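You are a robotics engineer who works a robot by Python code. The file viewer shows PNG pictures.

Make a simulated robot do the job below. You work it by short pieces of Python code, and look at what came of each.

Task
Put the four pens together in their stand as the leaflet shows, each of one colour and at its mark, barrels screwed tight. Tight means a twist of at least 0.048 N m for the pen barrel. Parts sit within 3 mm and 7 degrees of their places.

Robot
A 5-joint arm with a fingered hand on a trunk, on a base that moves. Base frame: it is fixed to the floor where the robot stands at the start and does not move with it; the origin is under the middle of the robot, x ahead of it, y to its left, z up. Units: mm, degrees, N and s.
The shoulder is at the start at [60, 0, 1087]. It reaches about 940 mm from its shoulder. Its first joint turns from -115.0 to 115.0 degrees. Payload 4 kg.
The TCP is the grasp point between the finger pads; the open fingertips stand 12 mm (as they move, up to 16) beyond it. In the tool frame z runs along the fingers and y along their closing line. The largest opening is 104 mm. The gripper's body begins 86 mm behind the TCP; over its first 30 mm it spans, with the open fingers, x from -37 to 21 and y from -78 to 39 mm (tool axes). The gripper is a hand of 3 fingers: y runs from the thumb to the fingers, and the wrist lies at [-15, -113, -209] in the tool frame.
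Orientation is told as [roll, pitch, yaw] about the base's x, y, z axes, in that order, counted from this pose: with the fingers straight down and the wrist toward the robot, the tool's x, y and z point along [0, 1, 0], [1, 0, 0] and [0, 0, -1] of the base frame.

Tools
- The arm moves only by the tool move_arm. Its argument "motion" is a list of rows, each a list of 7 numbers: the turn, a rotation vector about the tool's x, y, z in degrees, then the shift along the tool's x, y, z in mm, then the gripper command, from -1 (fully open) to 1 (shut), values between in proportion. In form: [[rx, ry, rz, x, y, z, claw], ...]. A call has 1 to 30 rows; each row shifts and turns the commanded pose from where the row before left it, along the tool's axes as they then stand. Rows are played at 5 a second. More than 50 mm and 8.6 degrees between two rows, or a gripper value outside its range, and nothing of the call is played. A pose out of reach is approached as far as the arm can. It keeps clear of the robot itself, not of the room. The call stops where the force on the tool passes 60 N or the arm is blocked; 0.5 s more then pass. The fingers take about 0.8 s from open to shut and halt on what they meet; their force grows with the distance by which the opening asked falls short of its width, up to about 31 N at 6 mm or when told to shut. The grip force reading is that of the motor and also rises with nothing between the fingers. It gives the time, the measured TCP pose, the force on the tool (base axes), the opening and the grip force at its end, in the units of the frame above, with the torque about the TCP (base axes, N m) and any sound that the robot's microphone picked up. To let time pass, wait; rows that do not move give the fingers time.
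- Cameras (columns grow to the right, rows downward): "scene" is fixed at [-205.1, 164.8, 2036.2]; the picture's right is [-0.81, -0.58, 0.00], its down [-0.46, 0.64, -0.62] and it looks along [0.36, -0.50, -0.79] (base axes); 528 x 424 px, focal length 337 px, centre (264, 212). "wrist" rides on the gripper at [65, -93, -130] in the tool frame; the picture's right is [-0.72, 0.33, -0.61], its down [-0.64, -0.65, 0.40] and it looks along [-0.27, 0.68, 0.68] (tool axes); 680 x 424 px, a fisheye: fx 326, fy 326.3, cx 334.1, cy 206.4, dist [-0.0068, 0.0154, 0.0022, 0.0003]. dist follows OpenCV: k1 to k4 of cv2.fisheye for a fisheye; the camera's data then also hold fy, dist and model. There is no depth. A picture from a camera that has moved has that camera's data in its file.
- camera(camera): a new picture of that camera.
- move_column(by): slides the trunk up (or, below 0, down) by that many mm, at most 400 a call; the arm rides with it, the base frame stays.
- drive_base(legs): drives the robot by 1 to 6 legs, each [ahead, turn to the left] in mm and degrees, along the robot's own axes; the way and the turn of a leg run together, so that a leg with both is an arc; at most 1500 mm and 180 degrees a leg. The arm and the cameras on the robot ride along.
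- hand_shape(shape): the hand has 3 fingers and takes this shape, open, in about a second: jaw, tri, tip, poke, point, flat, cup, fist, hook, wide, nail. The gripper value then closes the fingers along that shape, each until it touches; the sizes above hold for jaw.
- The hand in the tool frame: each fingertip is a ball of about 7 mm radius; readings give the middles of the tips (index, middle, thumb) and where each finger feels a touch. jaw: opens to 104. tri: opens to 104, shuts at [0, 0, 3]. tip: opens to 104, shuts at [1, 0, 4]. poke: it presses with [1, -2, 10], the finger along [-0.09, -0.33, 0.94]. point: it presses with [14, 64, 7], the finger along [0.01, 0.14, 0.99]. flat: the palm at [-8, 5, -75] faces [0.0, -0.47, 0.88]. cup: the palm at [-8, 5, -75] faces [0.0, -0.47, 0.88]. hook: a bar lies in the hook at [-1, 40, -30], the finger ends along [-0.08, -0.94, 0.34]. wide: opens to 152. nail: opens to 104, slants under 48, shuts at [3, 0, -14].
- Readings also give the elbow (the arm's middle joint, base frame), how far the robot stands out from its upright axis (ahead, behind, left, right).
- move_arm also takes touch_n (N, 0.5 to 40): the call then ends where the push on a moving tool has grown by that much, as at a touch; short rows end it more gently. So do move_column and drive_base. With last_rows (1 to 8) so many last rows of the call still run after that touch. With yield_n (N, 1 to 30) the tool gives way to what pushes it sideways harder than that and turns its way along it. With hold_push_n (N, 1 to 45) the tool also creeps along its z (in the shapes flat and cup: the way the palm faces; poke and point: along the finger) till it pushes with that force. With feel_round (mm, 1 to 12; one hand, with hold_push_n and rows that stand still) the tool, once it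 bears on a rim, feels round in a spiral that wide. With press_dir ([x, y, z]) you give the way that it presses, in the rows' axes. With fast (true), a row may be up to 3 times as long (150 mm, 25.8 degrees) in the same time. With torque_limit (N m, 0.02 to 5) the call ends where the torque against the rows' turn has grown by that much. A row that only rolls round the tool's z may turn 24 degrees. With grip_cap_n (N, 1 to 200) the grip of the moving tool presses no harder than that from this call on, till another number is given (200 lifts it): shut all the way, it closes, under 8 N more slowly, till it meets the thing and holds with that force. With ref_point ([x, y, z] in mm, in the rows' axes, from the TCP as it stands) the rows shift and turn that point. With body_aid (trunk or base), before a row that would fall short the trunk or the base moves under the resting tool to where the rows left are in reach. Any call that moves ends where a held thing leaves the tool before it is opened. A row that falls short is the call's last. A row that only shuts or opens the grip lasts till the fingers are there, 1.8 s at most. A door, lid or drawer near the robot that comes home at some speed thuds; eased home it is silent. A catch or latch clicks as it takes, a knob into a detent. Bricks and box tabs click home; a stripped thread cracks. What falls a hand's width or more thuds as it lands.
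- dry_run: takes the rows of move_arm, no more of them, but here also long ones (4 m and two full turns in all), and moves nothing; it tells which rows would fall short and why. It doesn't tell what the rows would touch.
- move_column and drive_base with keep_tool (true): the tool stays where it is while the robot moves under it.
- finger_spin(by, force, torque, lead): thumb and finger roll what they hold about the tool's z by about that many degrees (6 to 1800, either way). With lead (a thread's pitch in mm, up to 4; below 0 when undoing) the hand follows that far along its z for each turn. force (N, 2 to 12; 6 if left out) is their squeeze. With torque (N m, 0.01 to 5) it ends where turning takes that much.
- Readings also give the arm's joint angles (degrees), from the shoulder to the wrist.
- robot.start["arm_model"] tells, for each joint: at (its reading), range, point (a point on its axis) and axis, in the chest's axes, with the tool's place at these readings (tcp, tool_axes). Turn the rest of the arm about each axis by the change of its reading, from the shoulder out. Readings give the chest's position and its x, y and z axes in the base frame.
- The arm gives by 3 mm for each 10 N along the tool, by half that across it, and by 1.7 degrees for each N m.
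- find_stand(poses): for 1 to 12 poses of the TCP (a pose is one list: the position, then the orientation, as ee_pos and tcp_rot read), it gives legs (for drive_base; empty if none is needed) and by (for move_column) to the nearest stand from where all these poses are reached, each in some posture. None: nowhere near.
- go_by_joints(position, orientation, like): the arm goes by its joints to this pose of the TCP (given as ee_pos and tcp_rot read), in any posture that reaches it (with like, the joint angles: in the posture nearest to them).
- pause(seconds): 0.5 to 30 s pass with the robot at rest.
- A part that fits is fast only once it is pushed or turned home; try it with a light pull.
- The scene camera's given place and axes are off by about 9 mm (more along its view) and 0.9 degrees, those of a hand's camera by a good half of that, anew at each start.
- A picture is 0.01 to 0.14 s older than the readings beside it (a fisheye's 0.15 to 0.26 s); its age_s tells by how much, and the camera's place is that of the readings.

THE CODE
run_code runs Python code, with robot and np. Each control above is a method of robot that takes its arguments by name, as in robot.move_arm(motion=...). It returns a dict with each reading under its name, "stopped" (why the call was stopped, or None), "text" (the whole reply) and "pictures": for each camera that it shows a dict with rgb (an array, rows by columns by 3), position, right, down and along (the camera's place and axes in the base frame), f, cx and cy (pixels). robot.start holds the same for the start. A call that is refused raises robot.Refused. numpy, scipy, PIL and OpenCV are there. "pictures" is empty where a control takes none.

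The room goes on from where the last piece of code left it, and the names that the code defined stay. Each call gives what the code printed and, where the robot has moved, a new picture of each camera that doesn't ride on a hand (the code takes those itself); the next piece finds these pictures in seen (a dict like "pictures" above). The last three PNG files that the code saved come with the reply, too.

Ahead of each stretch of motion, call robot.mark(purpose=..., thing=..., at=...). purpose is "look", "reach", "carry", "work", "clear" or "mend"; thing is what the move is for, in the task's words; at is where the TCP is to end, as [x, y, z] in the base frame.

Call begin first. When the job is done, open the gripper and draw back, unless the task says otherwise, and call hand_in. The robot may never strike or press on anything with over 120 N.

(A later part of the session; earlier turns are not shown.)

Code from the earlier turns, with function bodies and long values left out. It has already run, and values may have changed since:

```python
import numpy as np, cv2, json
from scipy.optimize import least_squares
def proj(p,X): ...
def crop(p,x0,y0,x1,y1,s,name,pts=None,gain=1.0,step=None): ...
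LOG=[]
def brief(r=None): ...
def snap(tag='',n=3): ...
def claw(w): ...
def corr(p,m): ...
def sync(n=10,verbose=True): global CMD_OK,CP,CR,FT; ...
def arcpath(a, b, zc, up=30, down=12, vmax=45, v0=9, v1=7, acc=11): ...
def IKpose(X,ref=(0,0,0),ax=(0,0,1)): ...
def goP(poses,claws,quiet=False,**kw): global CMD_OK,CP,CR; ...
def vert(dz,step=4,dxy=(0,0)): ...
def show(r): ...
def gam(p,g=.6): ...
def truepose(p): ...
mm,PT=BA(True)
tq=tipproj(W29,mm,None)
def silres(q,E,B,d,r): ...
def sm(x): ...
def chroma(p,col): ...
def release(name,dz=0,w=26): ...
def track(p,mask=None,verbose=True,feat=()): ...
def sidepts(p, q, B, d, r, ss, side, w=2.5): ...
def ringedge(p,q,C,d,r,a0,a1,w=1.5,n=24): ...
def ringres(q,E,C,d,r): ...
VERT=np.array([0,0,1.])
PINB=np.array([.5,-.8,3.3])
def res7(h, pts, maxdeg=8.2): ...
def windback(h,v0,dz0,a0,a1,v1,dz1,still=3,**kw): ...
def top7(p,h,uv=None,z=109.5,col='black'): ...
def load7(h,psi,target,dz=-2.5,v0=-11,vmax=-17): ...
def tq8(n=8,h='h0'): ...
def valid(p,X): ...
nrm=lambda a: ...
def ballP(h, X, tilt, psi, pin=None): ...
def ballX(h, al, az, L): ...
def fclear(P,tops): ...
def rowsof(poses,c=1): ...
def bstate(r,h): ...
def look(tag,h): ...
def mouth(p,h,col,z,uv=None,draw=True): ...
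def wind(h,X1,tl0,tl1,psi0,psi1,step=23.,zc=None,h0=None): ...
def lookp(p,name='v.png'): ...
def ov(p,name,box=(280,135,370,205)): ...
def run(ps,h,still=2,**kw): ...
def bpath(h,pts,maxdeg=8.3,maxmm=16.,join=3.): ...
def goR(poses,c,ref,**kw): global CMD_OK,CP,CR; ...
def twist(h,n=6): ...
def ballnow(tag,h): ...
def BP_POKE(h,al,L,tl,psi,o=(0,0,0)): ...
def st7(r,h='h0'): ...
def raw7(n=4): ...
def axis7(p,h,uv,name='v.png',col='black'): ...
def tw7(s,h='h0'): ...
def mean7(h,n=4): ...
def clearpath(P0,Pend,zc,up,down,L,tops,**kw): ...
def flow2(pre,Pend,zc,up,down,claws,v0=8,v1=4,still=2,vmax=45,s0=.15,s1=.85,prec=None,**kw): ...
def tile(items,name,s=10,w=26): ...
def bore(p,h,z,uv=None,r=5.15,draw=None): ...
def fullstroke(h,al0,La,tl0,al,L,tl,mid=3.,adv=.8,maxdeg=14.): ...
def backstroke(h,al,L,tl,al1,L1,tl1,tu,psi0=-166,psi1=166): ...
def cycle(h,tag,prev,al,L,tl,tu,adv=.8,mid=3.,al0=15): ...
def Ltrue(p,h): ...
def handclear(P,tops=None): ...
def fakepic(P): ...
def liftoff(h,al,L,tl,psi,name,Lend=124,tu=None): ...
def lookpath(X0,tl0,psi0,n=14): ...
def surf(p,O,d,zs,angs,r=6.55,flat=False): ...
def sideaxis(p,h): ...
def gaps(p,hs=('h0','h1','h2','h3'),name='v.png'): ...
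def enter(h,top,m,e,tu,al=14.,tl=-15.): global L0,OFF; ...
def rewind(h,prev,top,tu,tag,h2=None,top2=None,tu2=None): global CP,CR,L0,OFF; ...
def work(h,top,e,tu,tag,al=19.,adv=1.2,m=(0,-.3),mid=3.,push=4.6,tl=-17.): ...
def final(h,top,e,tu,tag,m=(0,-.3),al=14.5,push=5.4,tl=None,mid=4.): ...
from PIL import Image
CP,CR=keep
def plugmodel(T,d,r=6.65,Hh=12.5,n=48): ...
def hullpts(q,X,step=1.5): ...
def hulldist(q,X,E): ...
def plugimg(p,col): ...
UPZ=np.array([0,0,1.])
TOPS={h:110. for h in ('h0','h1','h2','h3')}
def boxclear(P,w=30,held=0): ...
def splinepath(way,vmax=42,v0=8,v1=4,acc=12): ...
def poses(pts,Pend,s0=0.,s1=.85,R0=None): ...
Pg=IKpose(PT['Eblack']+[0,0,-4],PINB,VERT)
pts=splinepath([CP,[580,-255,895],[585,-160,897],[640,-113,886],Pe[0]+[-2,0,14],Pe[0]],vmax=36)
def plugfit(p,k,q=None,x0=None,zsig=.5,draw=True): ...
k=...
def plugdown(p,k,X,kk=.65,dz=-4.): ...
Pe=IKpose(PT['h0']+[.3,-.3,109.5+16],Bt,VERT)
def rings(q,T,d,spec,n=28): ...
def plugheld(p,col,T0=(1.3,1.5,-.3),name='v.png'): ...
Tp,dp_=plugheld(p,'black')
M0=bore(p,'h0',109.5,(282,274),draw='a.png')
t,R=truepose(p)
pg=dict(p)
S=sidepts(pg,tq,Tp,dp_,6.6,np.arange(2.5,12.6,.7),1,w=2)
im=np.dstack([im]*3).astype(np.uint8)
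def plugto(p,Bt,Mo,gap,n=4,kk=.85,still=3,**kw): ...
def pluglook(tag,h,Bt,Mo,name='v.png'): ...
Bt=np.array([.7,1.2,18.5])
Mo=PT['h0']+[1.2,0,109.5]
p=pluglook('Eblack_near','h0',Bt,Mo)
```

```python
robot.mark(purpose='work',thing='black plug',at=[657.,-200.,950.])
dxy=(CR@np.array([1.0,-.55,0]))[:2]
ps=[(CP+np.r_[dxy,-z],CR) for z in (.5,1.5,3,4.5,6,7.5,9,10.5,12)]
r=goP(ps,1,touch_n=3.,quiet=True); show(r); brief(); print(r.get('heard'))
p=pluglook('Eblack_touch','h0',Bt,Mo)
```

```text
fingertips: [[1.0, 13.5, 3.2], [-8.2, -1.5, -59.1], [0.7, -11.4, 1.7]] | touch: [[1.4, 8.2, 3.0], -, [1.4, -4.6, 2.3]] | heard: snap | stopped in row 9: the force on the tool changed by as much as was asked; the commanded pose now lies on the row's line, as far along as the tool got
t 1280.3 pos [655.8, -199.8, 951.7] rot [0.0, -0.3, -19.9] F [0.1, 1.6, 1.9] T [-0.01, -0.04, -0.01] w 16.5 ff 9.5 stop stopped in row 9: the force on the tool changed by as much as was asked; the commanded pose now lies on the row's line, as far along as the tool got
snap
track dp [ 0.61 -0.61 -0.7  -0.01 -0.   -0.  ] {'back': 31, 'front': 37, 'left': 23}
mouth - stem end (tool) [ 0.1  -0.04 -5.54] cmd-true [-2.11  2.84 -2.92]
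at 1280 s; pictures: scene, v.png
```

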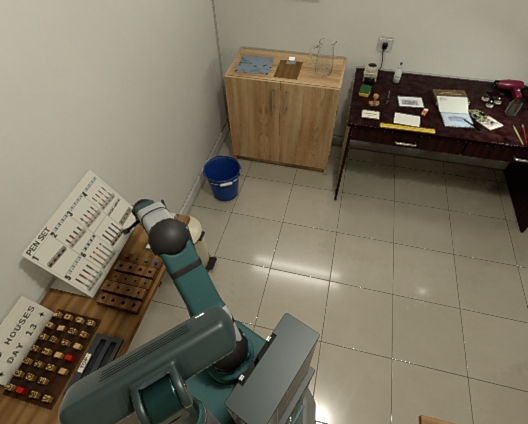

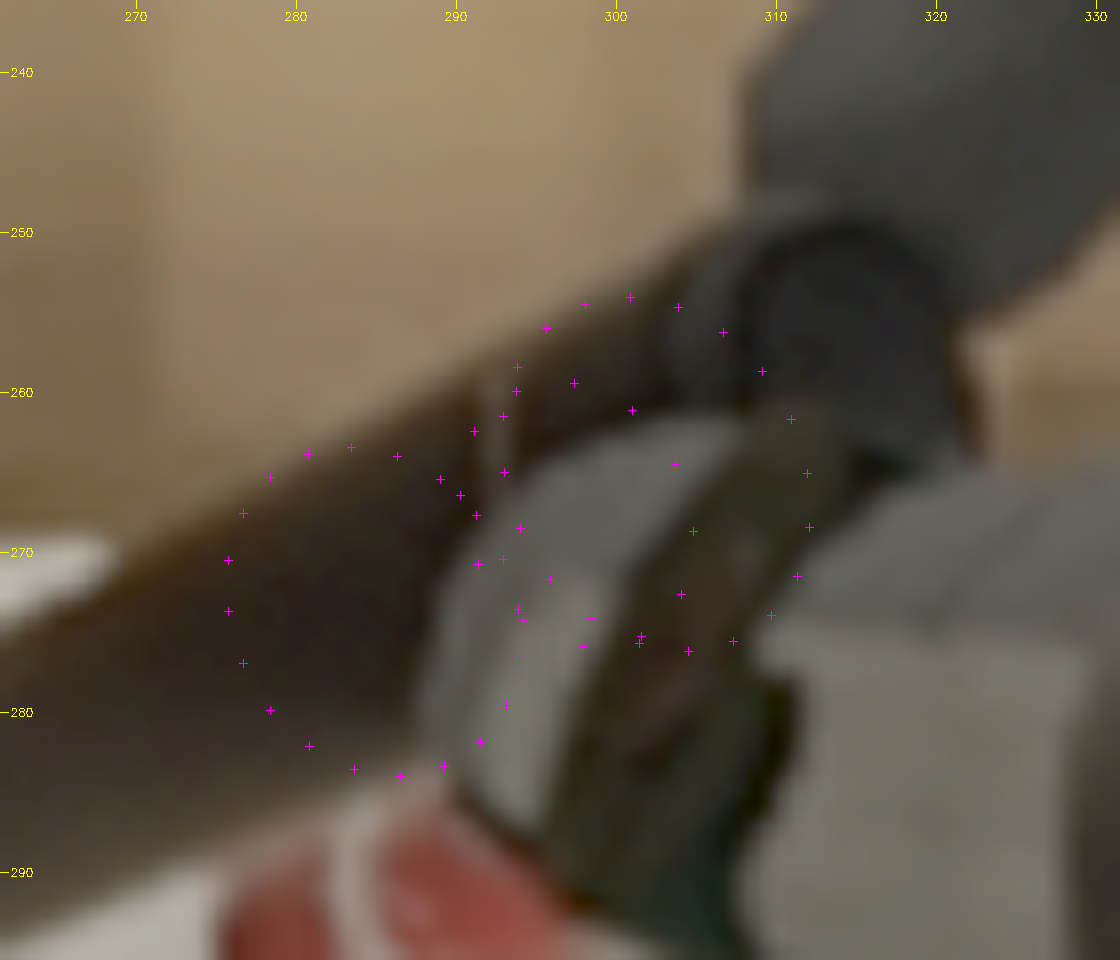

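```python
sync()
r=goP(vert(-3,1.5)+[(CP+[0,0,-3],CR)]*2,1,quiet=True); show(r); brief(); pa=snap('Eblack_press',8); track(pa)
r=goP([(CP+[0,0,z],CR) for z in (2.5,5,7.5,7.5,7.5)],1,quiet=True); show(r); brief(); pb=snap('Eblack_pull',8); track(pb)
print('z',truepose(pa)[0][2],truepose(pb)[0][2])
tile([(pa,(296,266),None),(pb,(296,266),None)],'v.png',s=12,w=28)
def penrise(pp,h):
    q=corr(pp,mm); O=PT[h]; zs=np.arange(-2,56,.05); A=surf(pp,O,UPZ,np.arange(56,-4,-.1),np.arange(-10,10,.1),flat=True); return (255*np.clip(A/255,0,1)**.6).astype(np.uint8)
Image.fromarray(np.hstack([penrise(pa,'h0'),penrise(pb,'h0')])).save('a.png')
```

```text
cmd [ 655.97 -200.61  951.77] [ -0.23  -0.16 -19.84] tips [  0.99  12.88   3.14  -7.96  -1.85 -59.09   1.04 -10.97   1.94] rms 0.27
    mean force: [0.23, 0.01, 5.04] | fingertips: [[1.1, 11.9, 3.2], [-8.2, -1.5, -59.1], [0.7, -11.4, 1.7]] | touch: [[1.8, 7.8, 2.9], -, [1.3, -4.7, 2.1]]
t 1281.1 pos [655.2, -201.4, 951.3] rot [-0.1, -0.4, -19.9] F [-0.2, -0.4, 5.7] T [0.0, 0.0, 0.01] w 16.5 ff 9.9 stop None
track dp [ 0.68 -0.23 -0.47 -0.   -0.   -0.  ] {'back': 32, 'front': 36, 'left': 23}
    mean force: [0.23, 0.03, -0.59] | fingertips: [[1.1, 11.9, 3.2], [-8.2, -1.5, -59.1], [1.8, -10.4, 2.0]] | touch: [[1.8, 8.2, 3.1], -, [1.8, -4.9, 2.8]]
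t 1282.2 pos [656.2, -201.0, 955.3] rot [-0.1, -0.2, -19.8] F [0.2, 0.4, -0.3] T [-0.02, 0.02, -0.02] w 16.3 ff 9.9 stop None
track dp [-0.65 -0.   -0.74  0.    0.01 -0.01] {'back': 32, 'front': 37, 'left': 23}
z 950.277557542457 954.5843326296912
at 1282 s; pictures: scene, v.png, a.png
```

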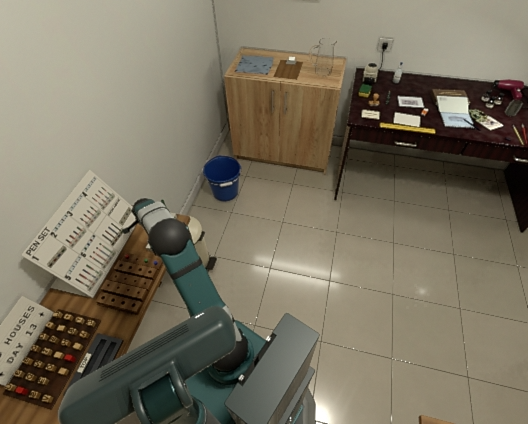

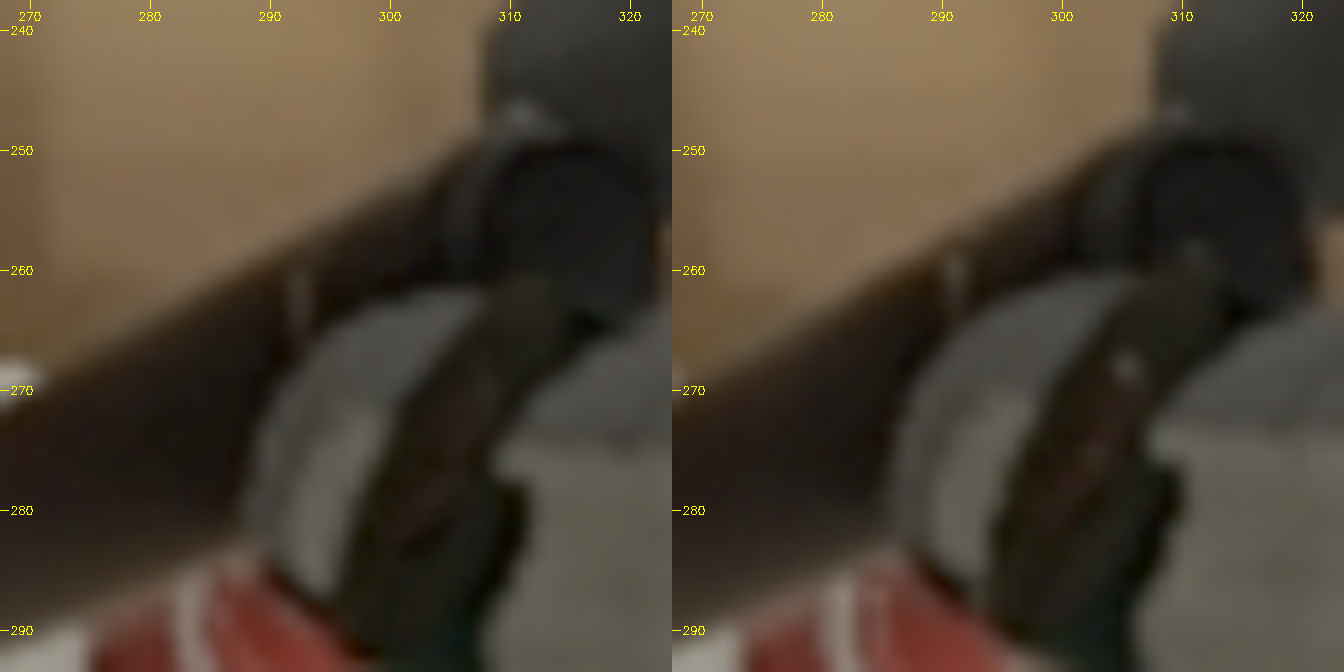

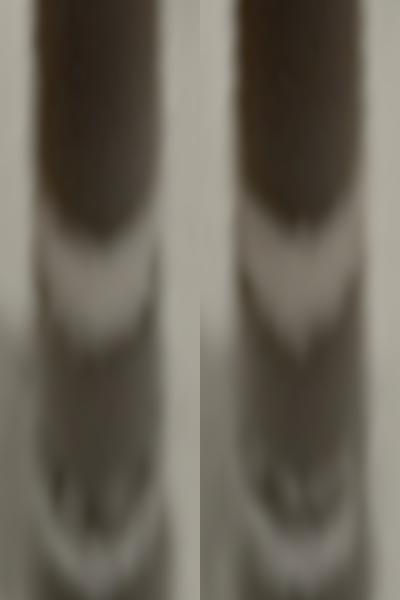

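```python
TOPS['h0']=123.
def nextplug(k,name,dz,zc=975.):
    release(name,dz,26)
    Pg=IKpose(PT[k]+[0,0,-4.2],PINB,VERT); Pe=(Pg[0]+[0,0,30],Pg[1])
    pre=[(CP+[0,0,z],CR) for z in (5,15)]
    pts=arcpath(pre[-1][0],Pe[0],zc,up=8,down=90,v0=12,v1=4,vmax=45); cl=[round(boxclear(P,28)) for P in poses(pts,Pe)]; print('clear',cl)
    assert min(cl[2:])>7
    robot.mark(purpose='reach',thing=k[1:]+' plug',at=[float(v) for v in Pg[0]])
    r=flow2(pre,Pe,zc,8,90,claw(30),v0=12,still=3,prec=[claw(26)]*2)
    p=snap('over'+k,6); track(p); x,E=plugfit(p,k,zsig=.05); q=corr(p,mm); tile([(p,proj(q,x-3*UPZ),E)],'v.png',s=12,w=24); Image.fromarray(gam(p,.7)).resize((1020,636),Image.LANCZOS).save('a.png'); return p,x
# dry check of the path first
k='Ered'; Pg=IKpose(PT[k]+[0,0,-4.2],PINB,VERT); Pe=(Pg[0]+[0,0,30],Pg[1]); pts=arcpath(CP+[0,0,11],Pe[0],980.,up=8,down=90,v0=12,v1=4,vmax=45); print(pts.round(0),[round(boxclear(P,28)) for P in poses(pts,Pe)])
```

```text
Traceback (most recent call last):
  File "code436", line 12, in <module>
    k='Ered'; Pg=IKpose(PT[k]+[0,0,-4.2],PINB,VERT); Pe=(Pg[0]+[0,0,30],Pg[1]); pts=arcpath(CP+[0,0,11],Pe[0],980.,up=8,down=90,v0=12,v1=4,vmax=45); print(pts.round(0),[round(boxclear(P,28)) for P in poses(pts,Pe)])
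                                                                                                                                                           ^^^^^^^^^
AttributeError: 'list' object has no attribute 'round'. Did you mean: 'count'?
at 1282 s; pictures: none, as the robot has not moved
```

```python
pts=np.array(arcpath(CP+[0,0,11],Pe[0],980.,up=8,down=90,v0=12,v1=4,vmax=45)); print(pts.round(0),[round(boxclear(P,28)) for P in poses(pts,Pe)])
pts=np.array(splinepath([CP+[0,0,11],CP+[4,10,22],[680,-140,950],Pe[0]+[-3,-5,24],Pe[0]],v0=12)); print(pts.round(0),[round(boxclear(P,28)) for P in poses(pts,Pe)])
```

```text
[[ 658. -197.  979.]
 [ 668. -175.  980.]
 [ 683. -144.  980.]
 [ 701. -106.  976.]
 [ 706.  -94.  945.]
 [ 706.  -94.  921.]
 [ 706.  -94.  907.]
 [ 706.  -94.  901.]
 [ 706.  -94.  898.]
 [ 706.  -94.  894.]
 [ 706.  -94.  890.]
 [ 706.  -94.  886.]
 [ 706.  -94.  882.]
 [ 706.  -94.  878.]
 [ 706.  -94.  874.]
 [ 706.  -94.  870.]
 [ 706.  -94.  866.]
 [ 706.  -94.  862.]
 [ 706.  -94.  858.]] [8, 9, 29, 66, 77, 77, 76, 74, 72, 71, 69, 68, 67, 67, 66, 64, 62, 59, 57]
[[ 661. -189.  979.]
 [ 670. -164.  971.]
 [ 682. -136.  946.]
 [ 694. -114.  915.]
 [ 702. -101.  887.]
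 [ 705.  -96.  867.]
 [ 706.  -94.  858.]] [8, 5, 33, 57, 62, 61, 57]
at 1282 s; pictures: none, as the robot has not moved
```

```python
def awaypath(A,B,zc=980.):
    d=(B-A)[:2]; L=np.linalg.norm(d); u=d/L
    s=max(35,max([ (PT[h][:2]-A[:2])@u+32 for h in TOPS if abs(np.cross(u,PT[h][:2]-A[:2]))<62])); s=min(s,L-28)
    way=[A,np.r_[A[:2]+u*9,zc-3]]+([np.r_[A[:2]+u*s*.55,zc+3]] if s>70 else [])+[np.r_[A[:2]+u*s,zc-5],np.r_[B[:2]-u*.22*(L-s),B[2]+62],np.r_[B[:2]-u*.03*(L-s),B[2]+20],B]
    return splinepath(way,v0=12,vmax=44)
def nextplug(k,name,dz,go=True):
    Pg=IKpose(PT[k]+[0,0,-4.2],PINB,VERT); Pe=(Pg[0]+[0,0,30],Pg[1]); base=CP+[0,0,dz]
    pre=[(base+[0,0,z],CR) for z in (5,15)]; pts=awaypath(pre[-1][0],Pe[0]); ps=poses(pts,Pe); cl=[round(boxclear(P,28)) for P in ps]; print(pts.round(0).tolist(),'clear',cl)
    if not go or min(cl)<7: return None,None
    release(name,dz,26)
    robot.mark(purpose='reach',thing=k[1:]+' plug',at=[float(v) for v in Pg[0]])
    r=goP(pre+ps+[Pe]*3,[claw(26)]*3+[claw(30)]*(len(ps)+2),quiet=True); show(r); brief()
    p=snap('over'+k,6); track(p); x,E=plugfit(p,k,zsig=.05); q=corr(p,mm); tile([(p,proj(q,x-3*UPZ),E)],'v.png',s=12,w=24); Image.fromarray(gam(p,.7)).resize((1020,636),Image.LANCZOS).save('a.png'); return p,x
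p,x=nextplug('Ered','black plug',-4.)
```

```text
[[662.0, -189.0, 978.0], [674.0, -164.0, 972.0], [688.0, -134.0, 950.0], [699.0, -109.0, 918.0], [704.0, -98.0, 888.0], [706.0, -95.0, 868.0], [706.0, -94.0, 858.0]] clear [8, 8, 37, 62, 65, 62, 57]
t 1284.0 pos [655.9, -201.6, 952.4] rot [-0.1, -0.2, -19.8] F [0.6, -1.2, 0.7] T [-0.04, -0.02, 0.01] w 25.2 ff 0.1 stop None
    mean force: [-0.09, 0.12, -0.15] | fingertips: [[-0.3, 19.9, 3.5], [-9.4, -4.1, -49.9], [-0.2, -20.6, 3.3]]
    mean force: [0.03, 0.3, 0.13] | fingertips: [[-0.2, 21.7, 4.1], [-8.8, -4.7, -47.0], [0.4, -21.9, 3.6]]
t 1286.5 pos [705.0, -94.6, 860.1] rot [0.2, -0.1, -9.9] F [-0.2, -0.1, -0.8] T [-0.01, -0.04, 0.0] w 28.9 ff 0.1 stop None
track dp [ 0.23 -0.96 -0.81  0.02 -0.    0.04] {'back': 81, 'front': 26, 'left': 18}
Ered seen-map [-0.01 -0.42 -0.  ] med 0.27
at 1287 s; pictures: scene, v.png, a.png
```

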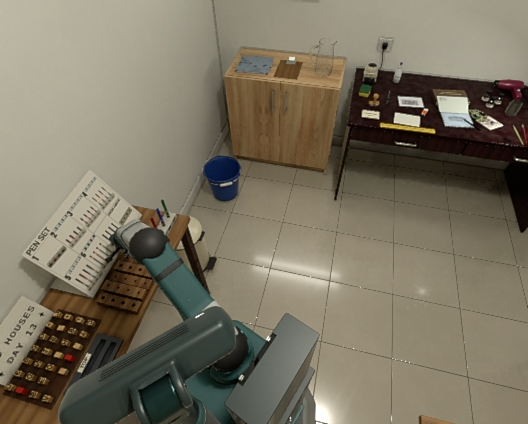

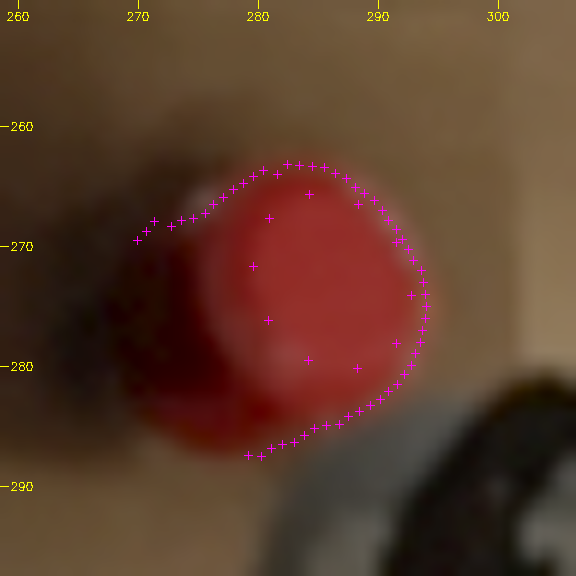

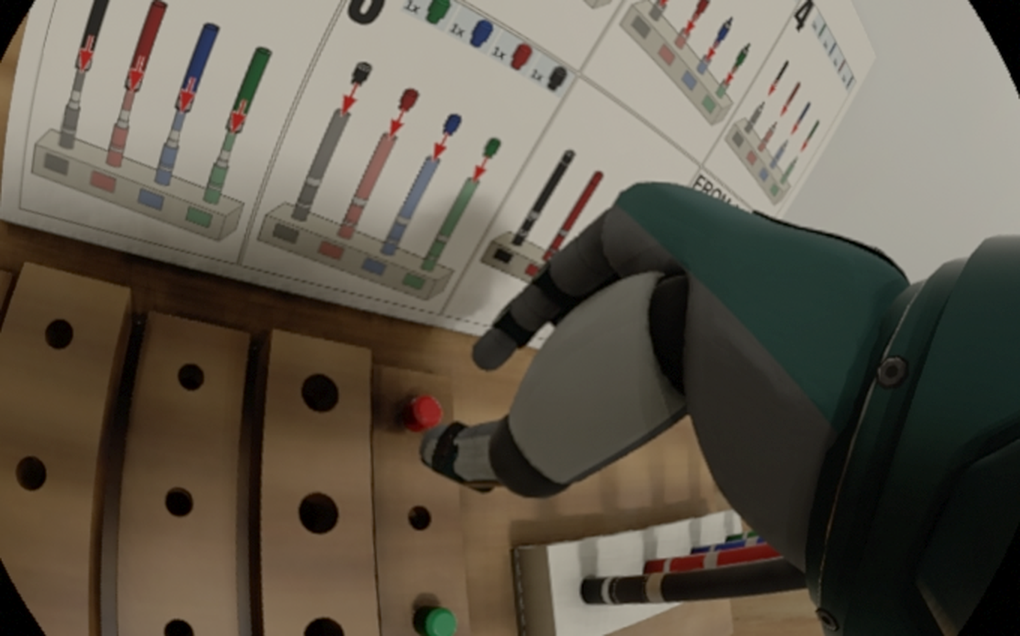

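```python
p=plugdown(p,'Ered',x,kk=.75,dz=-4.4)
```

```text
cmd-true [ 1.28  1.18 -0.78]
    mean force: [0.13, -0.3, 1.63] | fingertips: [[0.0, 20.0, 3.6], [-9.1, -4.7, -47.9], [0.0, -20.6, 3.7]] | touch: [[3.2, 21.8, 13.4], -, [2.5, -23.9, 12.2]]
track dp [ 0.73 -0.62 -0.61  0.02 -0.    0.01] {'back': 52, 'front': 20, 'left': 16}
Ered seen-map [ 0.45 -0.18  0.  ] med 0.78
plug in tool [ 0.46 -1.32 -1.27] pin z 824.7 touch [[3.2, 21.8, 13.4], None, [2.5, -23.9, 12.2]]
at 1288 s; pictures: scene, v.png
```

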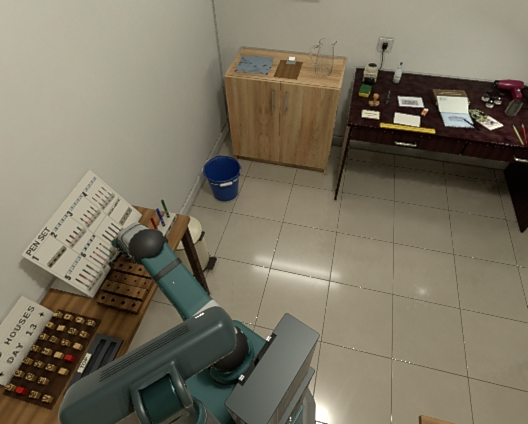

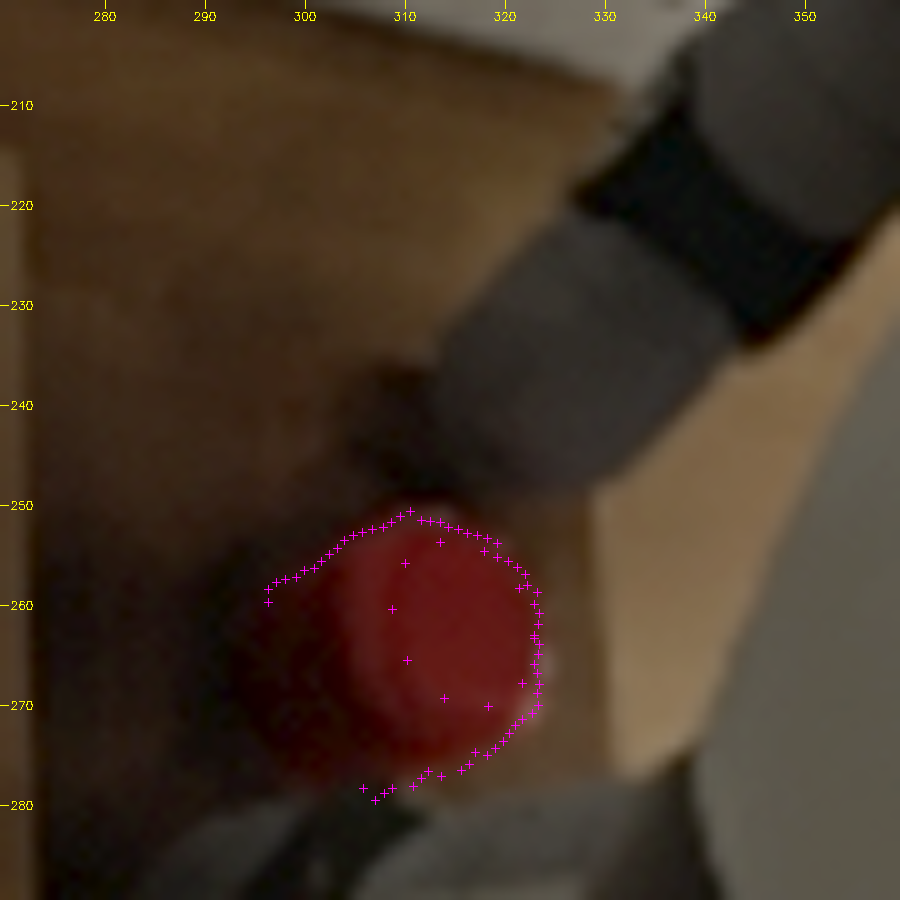

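```python
P1=(CP+[0,0,.8],CR)
r=goP([P1,P1,P1],[claw(26),1,1],grip_cap_n=10,quiet=True); show(r); brief()
p=snap('Ered_grip',6); crop(gam(p,.5),275,225,345,290,14,'v.png')
```

```text
mean force: [0.71, -0.37, 1.83] | fingertips: [[1.7, 10.7, 4.7], [-9.1, -4.7, -47.9], [-0.5, -13.9, 2.8]] | touch: [[1.2, 8.7, 6.9], -, [-0.1, -7.9, 3.8]]
t 1289.5 pos [707.3, -93.8, 829.4] rot [0.3, -0.2, -9.9] F [0.8, -1.6, 1.5] T [-0.01, -0.01, 0.01] w 4.5 ff 10.2 stop None
at 1289 s; pictures: scene, v.png
```

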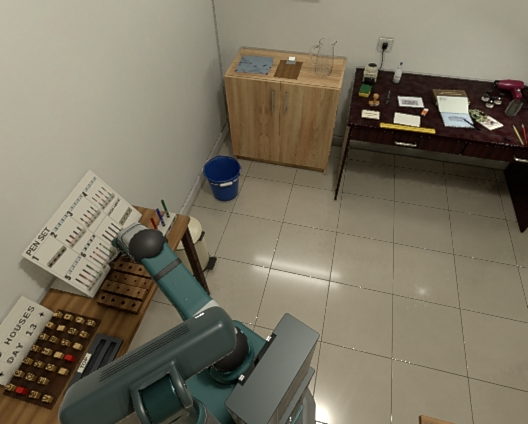

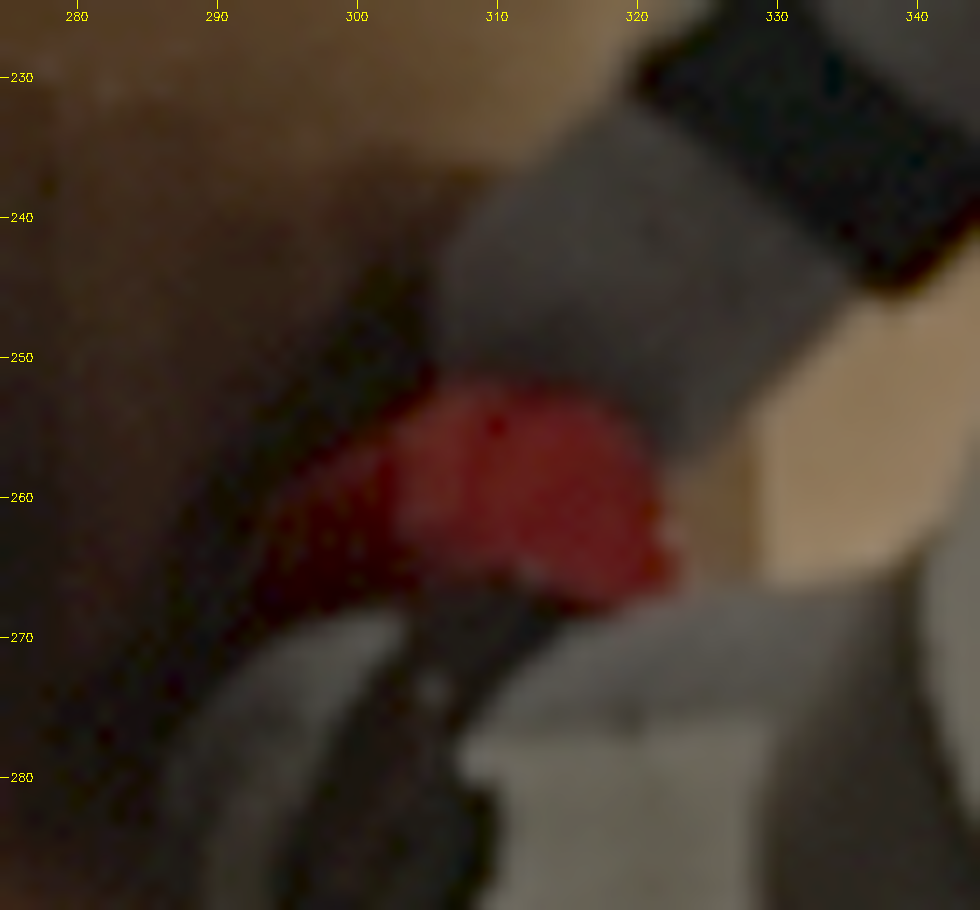

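```python
def carryplug(k,h,m=(.3,-.3),go=True,Bt=np.array([.7,-.6,19.])):
    Pe=IKpose(PT[h]+[m[0],m[1],109.5+16],Bt,VERT); pre=[(CP+[0,0,z],CR) for z in (2.5,8,19)]
    A=pre[-1][0]; B=Pe[0]; d=(B-A)[:2]; L=np.linalg.norm(d); u=d/L; zc=987.
    s=min([ (PT[g][:2]-A[:2])@u-45 for g in TOPS if abs(np.cross(u,PT[g][:2]-A[:2]))<62]); s=max(s,28)
    way=[A,np.r_[A[:2]+u*.03*s,A[2]+25],np.r_[A[:2]+u*.3*s,A[2]+85],np.r_[A[:2]+u*s,zc-8],np.r_[A[:2]+u*(.5*(s+L)),zc+1],np.r_[B[:2]-u*8,zc-5],B]
    pts=splinepath(way,v0=16,vmax=42); ps=poses(pts,Pe); cl=[round(boxclear(P,13,held=20)) for P in ps]; print(pts.round(0).tolist(),'clear',cl)
    if not go or min(cl)<7: return None
    robot.mark(purpose='carry',thing=k[1:]+' plug',at=[float(B[0]),float(B[1]),951.])
    r=goP(pre+ps+[Pe]*3,1,quiet=True); show(r); brief()
    p=snap(k+'_over',16); track(p); crop(gam(p,.5),255,230,335,300,14,'a.png'); return p
p=carryplug('Ered','h1')
if p is not None:
    Tp,dp_=plugheld(p,'red',T0=(1.,-.3,.3)); q=corr(p,mm); M1=bore(p,'h1',109.5); t,R=truepose(p); print('mouth in tool',R.T@(M1-t),'cmd-true',CP-t)
```

```text
[[707.0, -95.0, 867.0], [706.0, -100.0, 896.0], [703.0, -113.0, 930.0], [699.0, -135.0, 960.0], [692.0, -166.0, 981.0], [685.0, -201.0, 988.0], [680.0, -227.0, 987.0], [677.0, -243.0, 980.0], [676.0, -248.0, 973.0]] clear [62, 66, 60, 38, 16, 17, 17, 14, 8]
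    mean force: [0.05, 0.11, -0.23] | fingertips: [[1.5, 10.8, 4.4], [-8.4, -2.9, -55.3], [0.2, -13.6, 2.4]] | touch: [[0.4, 6.6, 3.8], -, [0.3, -7.5, 2.4]]
t 1292.7 pos [675.7, -247.4, 974.2] rot [0.0, -0.2, -23.4] F [0.4, -0.3, 0.1] T [0.0, 0.0, 0.02] w 8.5 ff 4.5 stop None
track dp [ 0.52 -0.72 -0.84 -0.01 -0.01  0.01] {'back': 47, 'front': 67, 'left': 23}
touch mid [ 1.2 -0.4  7.1] top [ 0.8  -1.75 -1.75] axis [0.03 0.14 0.99] end [ 1.31  0.8  16.06] rms 0.6
h1 bore [  0.48   0.1  109.5 ] r 4.88
mouth in tool [ 1.33 -0.52 35.12] cmd-true [ 0.28  0.11 -0.12]
at 1293 s; pictures: scene, a.png, v.png
```

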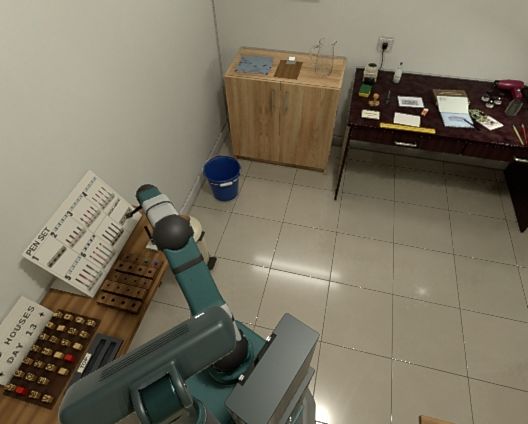

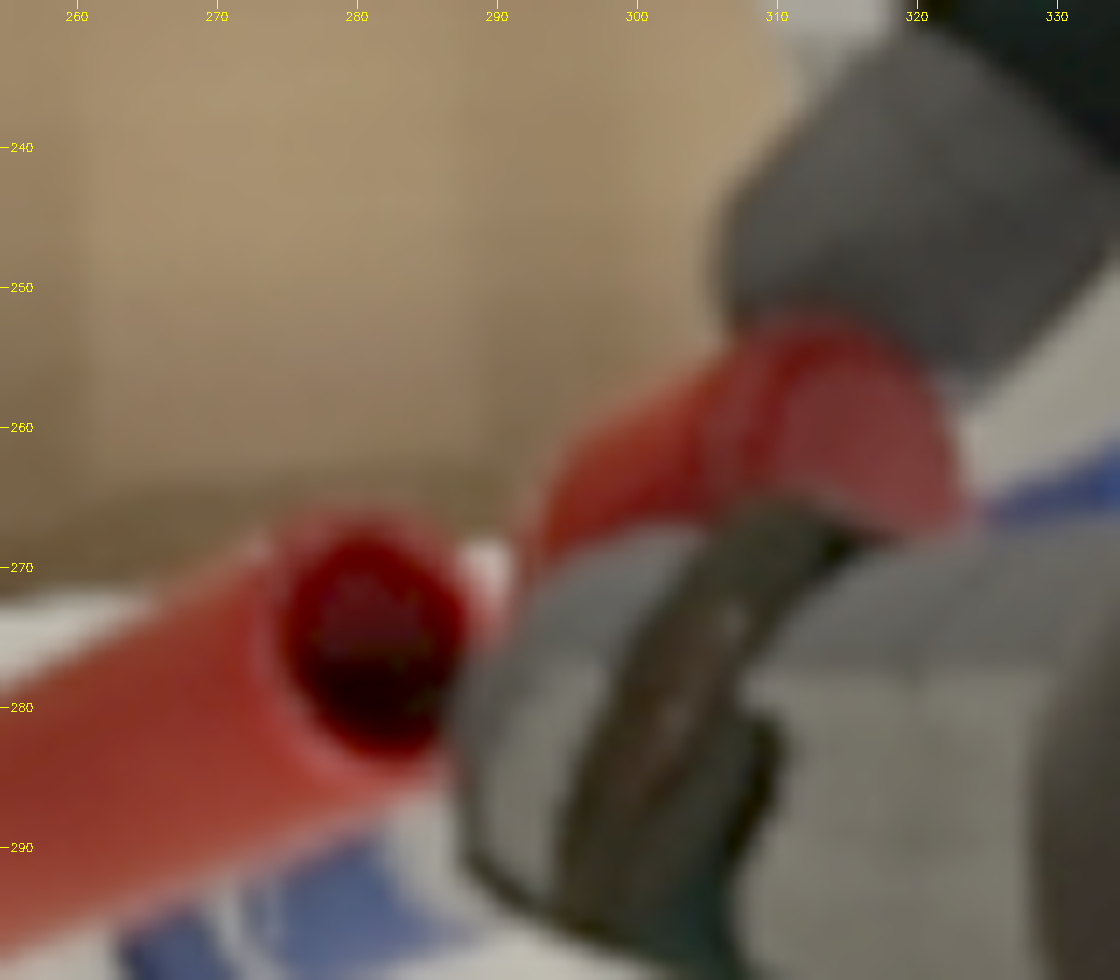

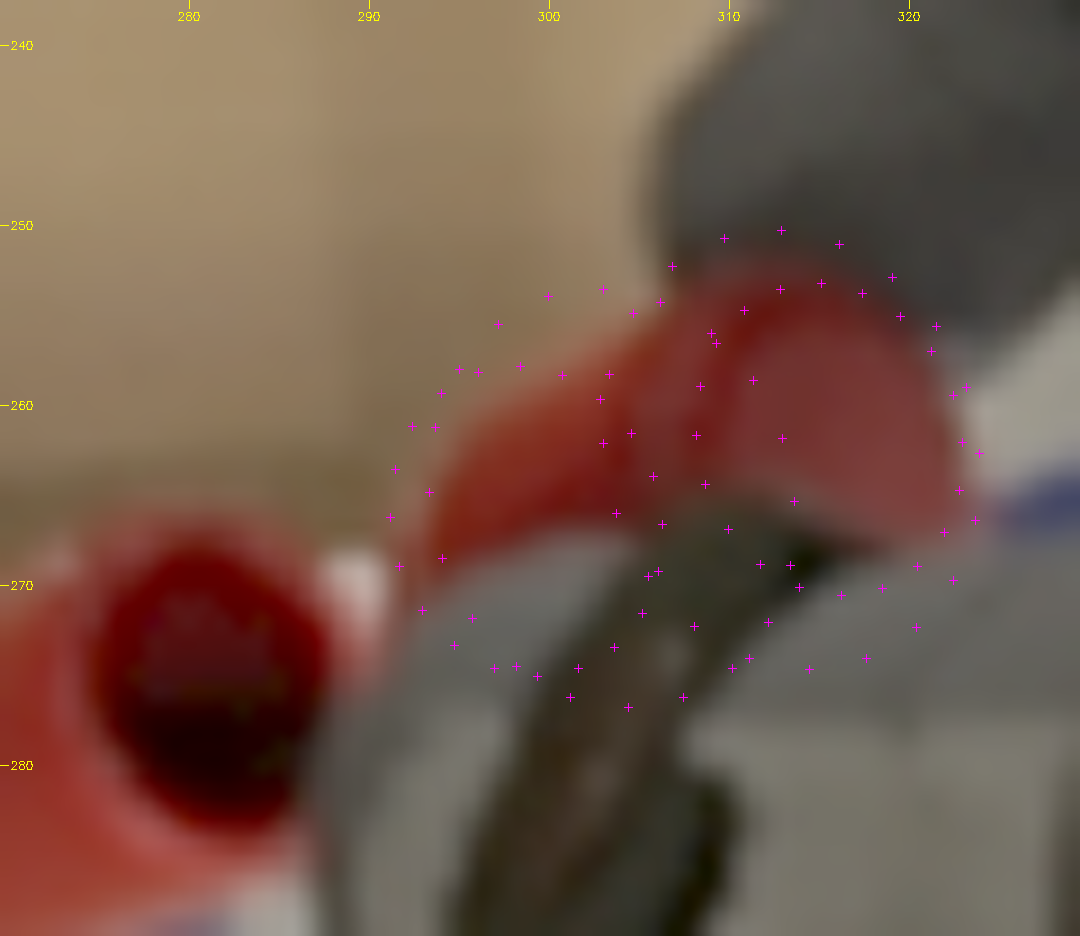

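```python
Bt=np.array([-.2,-.4,18.]); Mo=PT['h1']+[.45,0,109.5]
plugto(p,Bt,Mo,2.5); p=pluglook('Ered_near','h1',Bt,Mo)
```

```text
mean force: [0.25, -0.66, 0.18] | fingertips: [[1.5, 10.8, 4.4], [-8.4, -2.9, -55.3], [0.2, -13.6, 2.4]] | touch: [[0.5, 5.6, 3.8], -, [-0.1, -8.2, 3.3]]
t 1294.2 pos [677.4, -248.5, 959.6] rot [0.1, -0.1, -23.4] F [-0.3, -0.3, -0.5] T [-0.02, 0.01, -0.04] w 8.5 ff 4.5 stop None
track dp [-0.05  0.7  -1.04  0.01  0.    0.02] {'back': 46, 'front': 63, 'left': 23}
mouth - stem end (tool) [-0.16 -0.55  1.58] cmd-true [-0.27  0.18  0.84]
at 1294 s; pictures: scene, v.png
```

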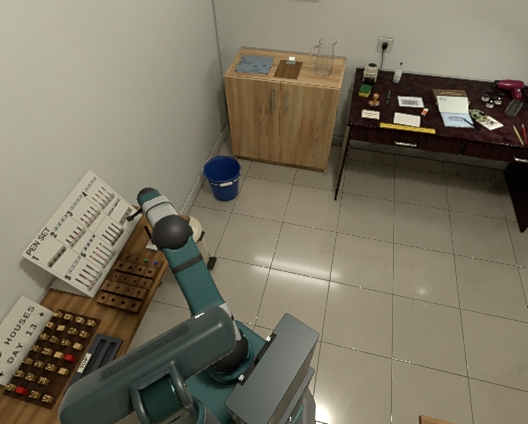

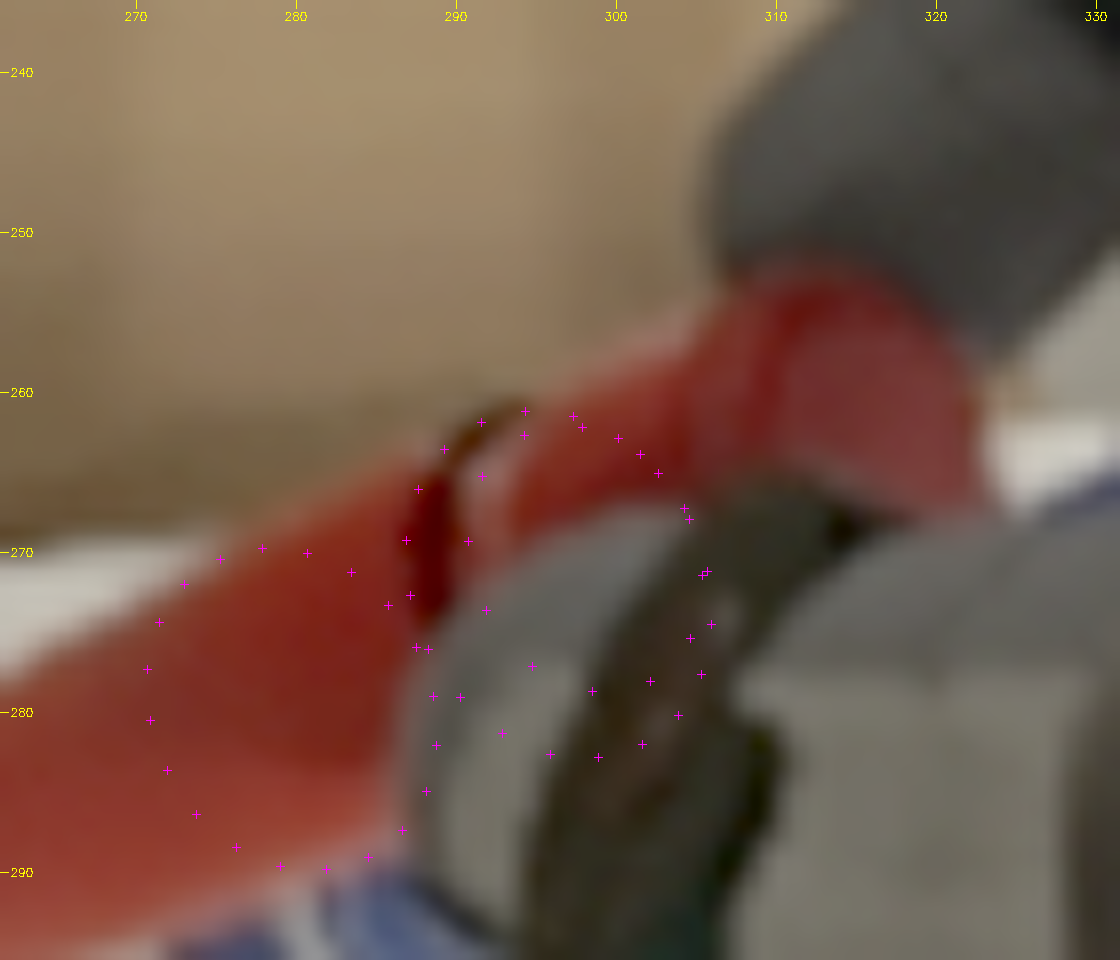

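```python
robot.mark(purpose='work',thing='red plug',at=[675.,-247.,950.])
dxy=(CR@np.array([0,-.3,0]))[:2]
ps=[(CP+np.r_[dxy,-z],CR) for z in (1,2.5,4,5.5,7,8.5,10,11.5,13)]
r=goP(ps,1,touch_n=4.5,quiet=True); show(r); brief(); print(r.get('heard'))
p=pluglook('Ered_touch','h1',Bt,Mo)
```

```text
fingertips: [[1.5, 10.8, 4.4], [-9.1, -1.4, -57.9], [0.6, -13.1, 1.6]] | touch: [[-0.1, 6.3, 4.2], -, [0.2, -8.1, 2.3]] | heard: snap | stopped in row 9: the force on the tool changed by as much as was asked; the commanded pose now lies on the row's line, as far along as the tool got
t 1296.6 pos [676.9, -247.6, 949.6] rot [0.1, -0.2, -23.4] F [0.7, -0.7, 1.0] T [-0.01, -0.03, -0.03] w 10.0 ff 8.4 stop stopped in row 9: the force on the tool changed by as much as was asked; the commanded pose now lies on the row's line, as far along as the tool got
snap
track dp [ 0.45  0.05 -0.12  0.   -0.   -0.  ] {'back': 45, 'front': 60, 'left': 23}
mouth - stem end (tool) [-0.1  -1.09 -6.51] cmd-true [-1.03  0.54 -4.07]
at 1297 s; pictures: scene, v.png
```

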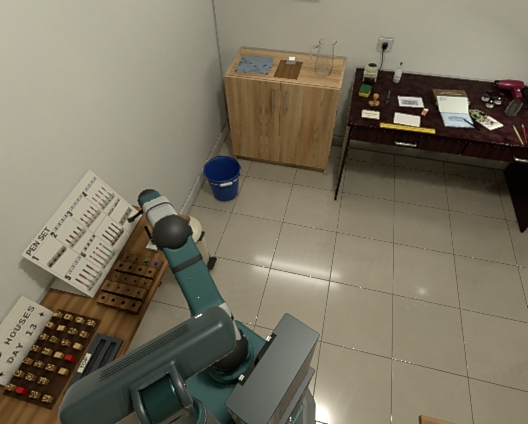

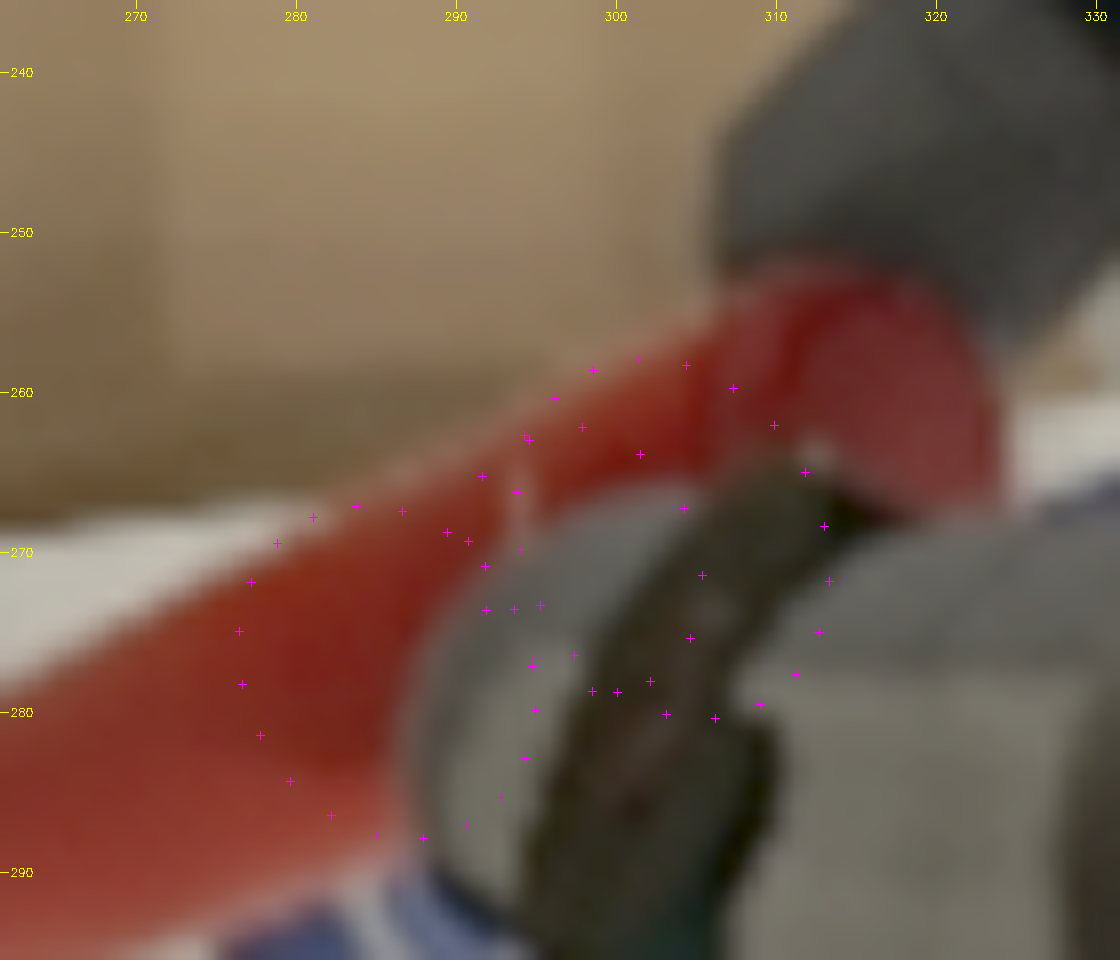

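```python
def pulltest(k,h,pa):
    sync(verbose=False)
    r=goP([(CP+[0,0,z],CR) for z in (2,4.5,4.5,4.5)],1,quiet=True); show(r); brief(); pb=snap(k+'_pull',10); track(pb)
    dz=truepose(pb)[0][2]-truepose(pa)[0][2]; print('rose',dz.round(1))
    tile([(pa,(296,266),None),(pb,(296,266),None)],'v.png',s=12,w=28); Image.fromarray(np.hstack([penrise(pa,h),penrise(pb,h)])).save('a.png'); return dz
dz=pulltest('Ered','h1',p)
```

```text
mean force: [0.15, 0.09, -0.24] | fingertips: [[0.6, 10.8, 4.6], [-8.5, -3.9, -56.5], [1.7, -13.1, 3.3]] | touch: [[-0.3, 6.2, 5.1], -, [-0.3, -7.5, 2.1]]
t 1297.6 pos [676.5, -246.3, 954.4] rot [0.1, -0.1, -23.4] F [0.2, 0.4, -0.2] T [0.0, -0.03, -0.03] w 7.5 ff 4.6 stop None
track dp [ 0.78 -0.25 -0.94 -0.01 -0.01  0.04] {'back': 46, 'front': 61, 'left': 23}
rose 3.4
at 1298 s; pictures: scene, v.png, a.png
```

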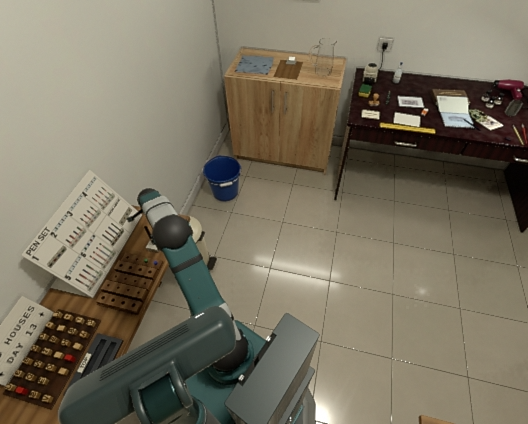

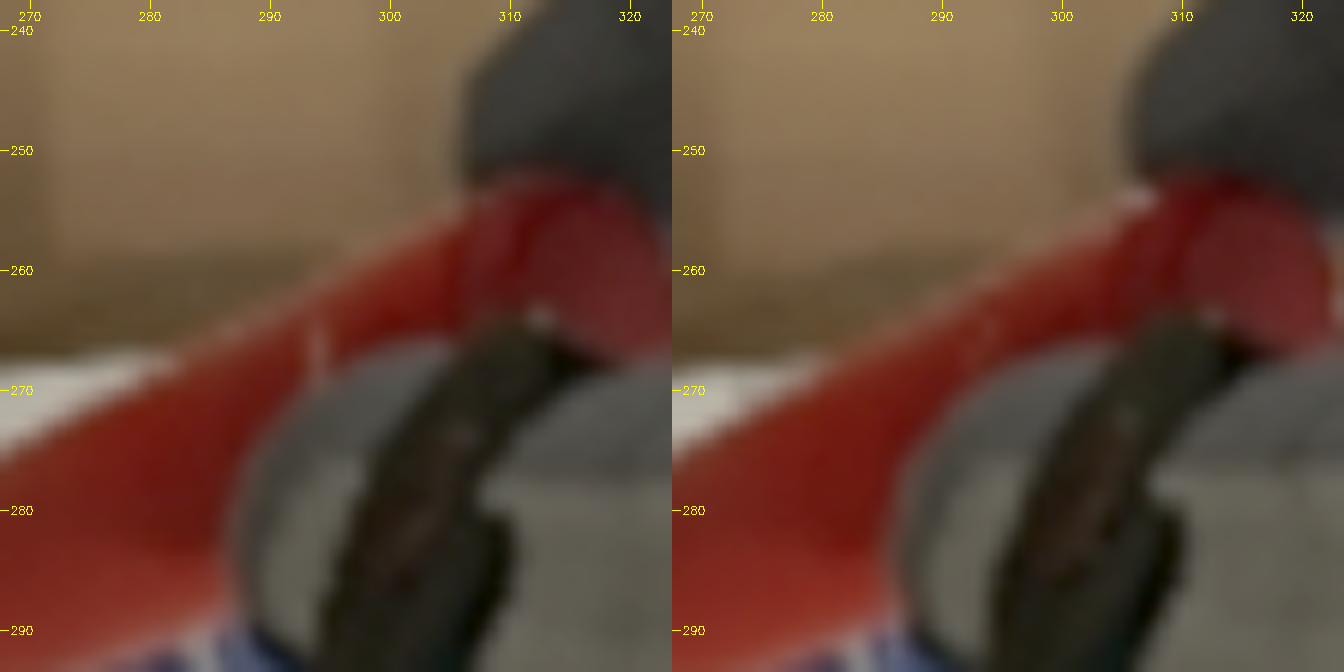

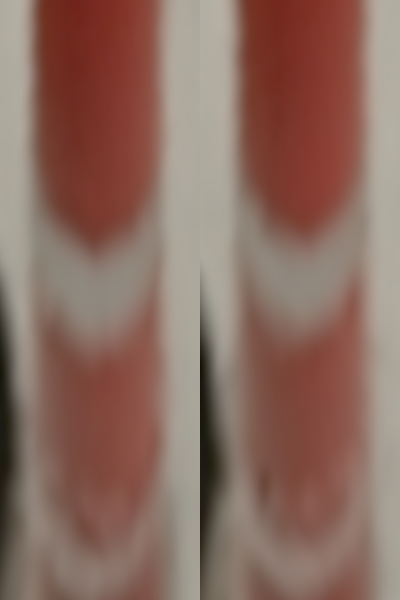

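```python
TOPS['h1']=123.
p,x=nextplug('Eblue','red plug',-3.8)
```

```text
[[669.0, -238.0, 978.0], [651.0, -218.0, 983.0], [627.0, -189.0, 977.0], [607.0, -165.0, 950.0], [593.0, -149.0, 916.0], [588.0, -143.0, 887.0], [587.0, -141.0, 867.0], [586.0, -141.0, 858.0]] clear [7, 12, 6, 16, 14, 21, 23, 24]
at 1298 s; pictures: none, as the robot has not moved
```

```python
def awaypath(A,B,zc=984.):
    d=(B-A)[:2]; L=np.linalg.norm(d); u=d/L
    s=max(35,max([ (PT[h][:2]-A[:2])@u+42 for h in TOPS if abs(np.cross(u,PT[h][:2]-A[:2]))<62])); s=min(s,L-24)
    way=[A,np.r_[A[:2]+u*9,zc-5]]+([np.r_[A[:2]+u*s*.55,zc+4]] if s>70 else [])+[np.r_[A[:2]+u*s,zc-5],np.r_[B[:2]-u*.15*(L-s),B[2]+66],np.r_[B[:2]-u*.02*(L-s),B[2]+20],B]
    return splinepath(way,v0=12,vmax=44)
p,x=nextplug('Eblue','red plug',-3.8)
```

```text
[[669.0, -239.0, 980.0], [651.0, -217.0, 988.0], [625.0, -187.0, 984.0], [603.0, -161.0, 958.0], [590.0, -146.0, 921.0], [587.0, -142.0, 889.0], [587.0, -141.0, 868.0], [586.0, -141.0, 858.0]] clear [9, 17, 13, 21, 18, 23, 24, 24]
t 1299.7 pos [677.4, -246.2, 951.2] rot [0.1, -0.1, -23.4] F [-0.3, -0.6, 0.5] T [0.0, 0.03, 0.0] w 27.4 ff 0.1 stop None
    mean force: [-0.23, -0.26, -0.26] | fingertips: [[0.0, 20.9, 4.3], [-8.9, -3.9, -48.6], [-0.6, -21.6, 2.5]]
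    mean force: [0.34, 0.22, 0.1] | fingertips: [[-0.1, 22.8, 4.1], [-7.8, -2.6, -47.1], [-0.4, -22.9, 2.7]]
t 1302.4 pos [587.4, -139.9, 857.7] rot [0.3, -0.2, -16.8] F [0.2, 0.8, 0.1] T [0.02, -0.01, -0.01] w 30.1 ff 0.0 stop None
few edges
Eblue seen-map [ 0.75  0.3  -0.  ] med 0.38
at 1302 s; pictures: scene, v.png, a.png
```

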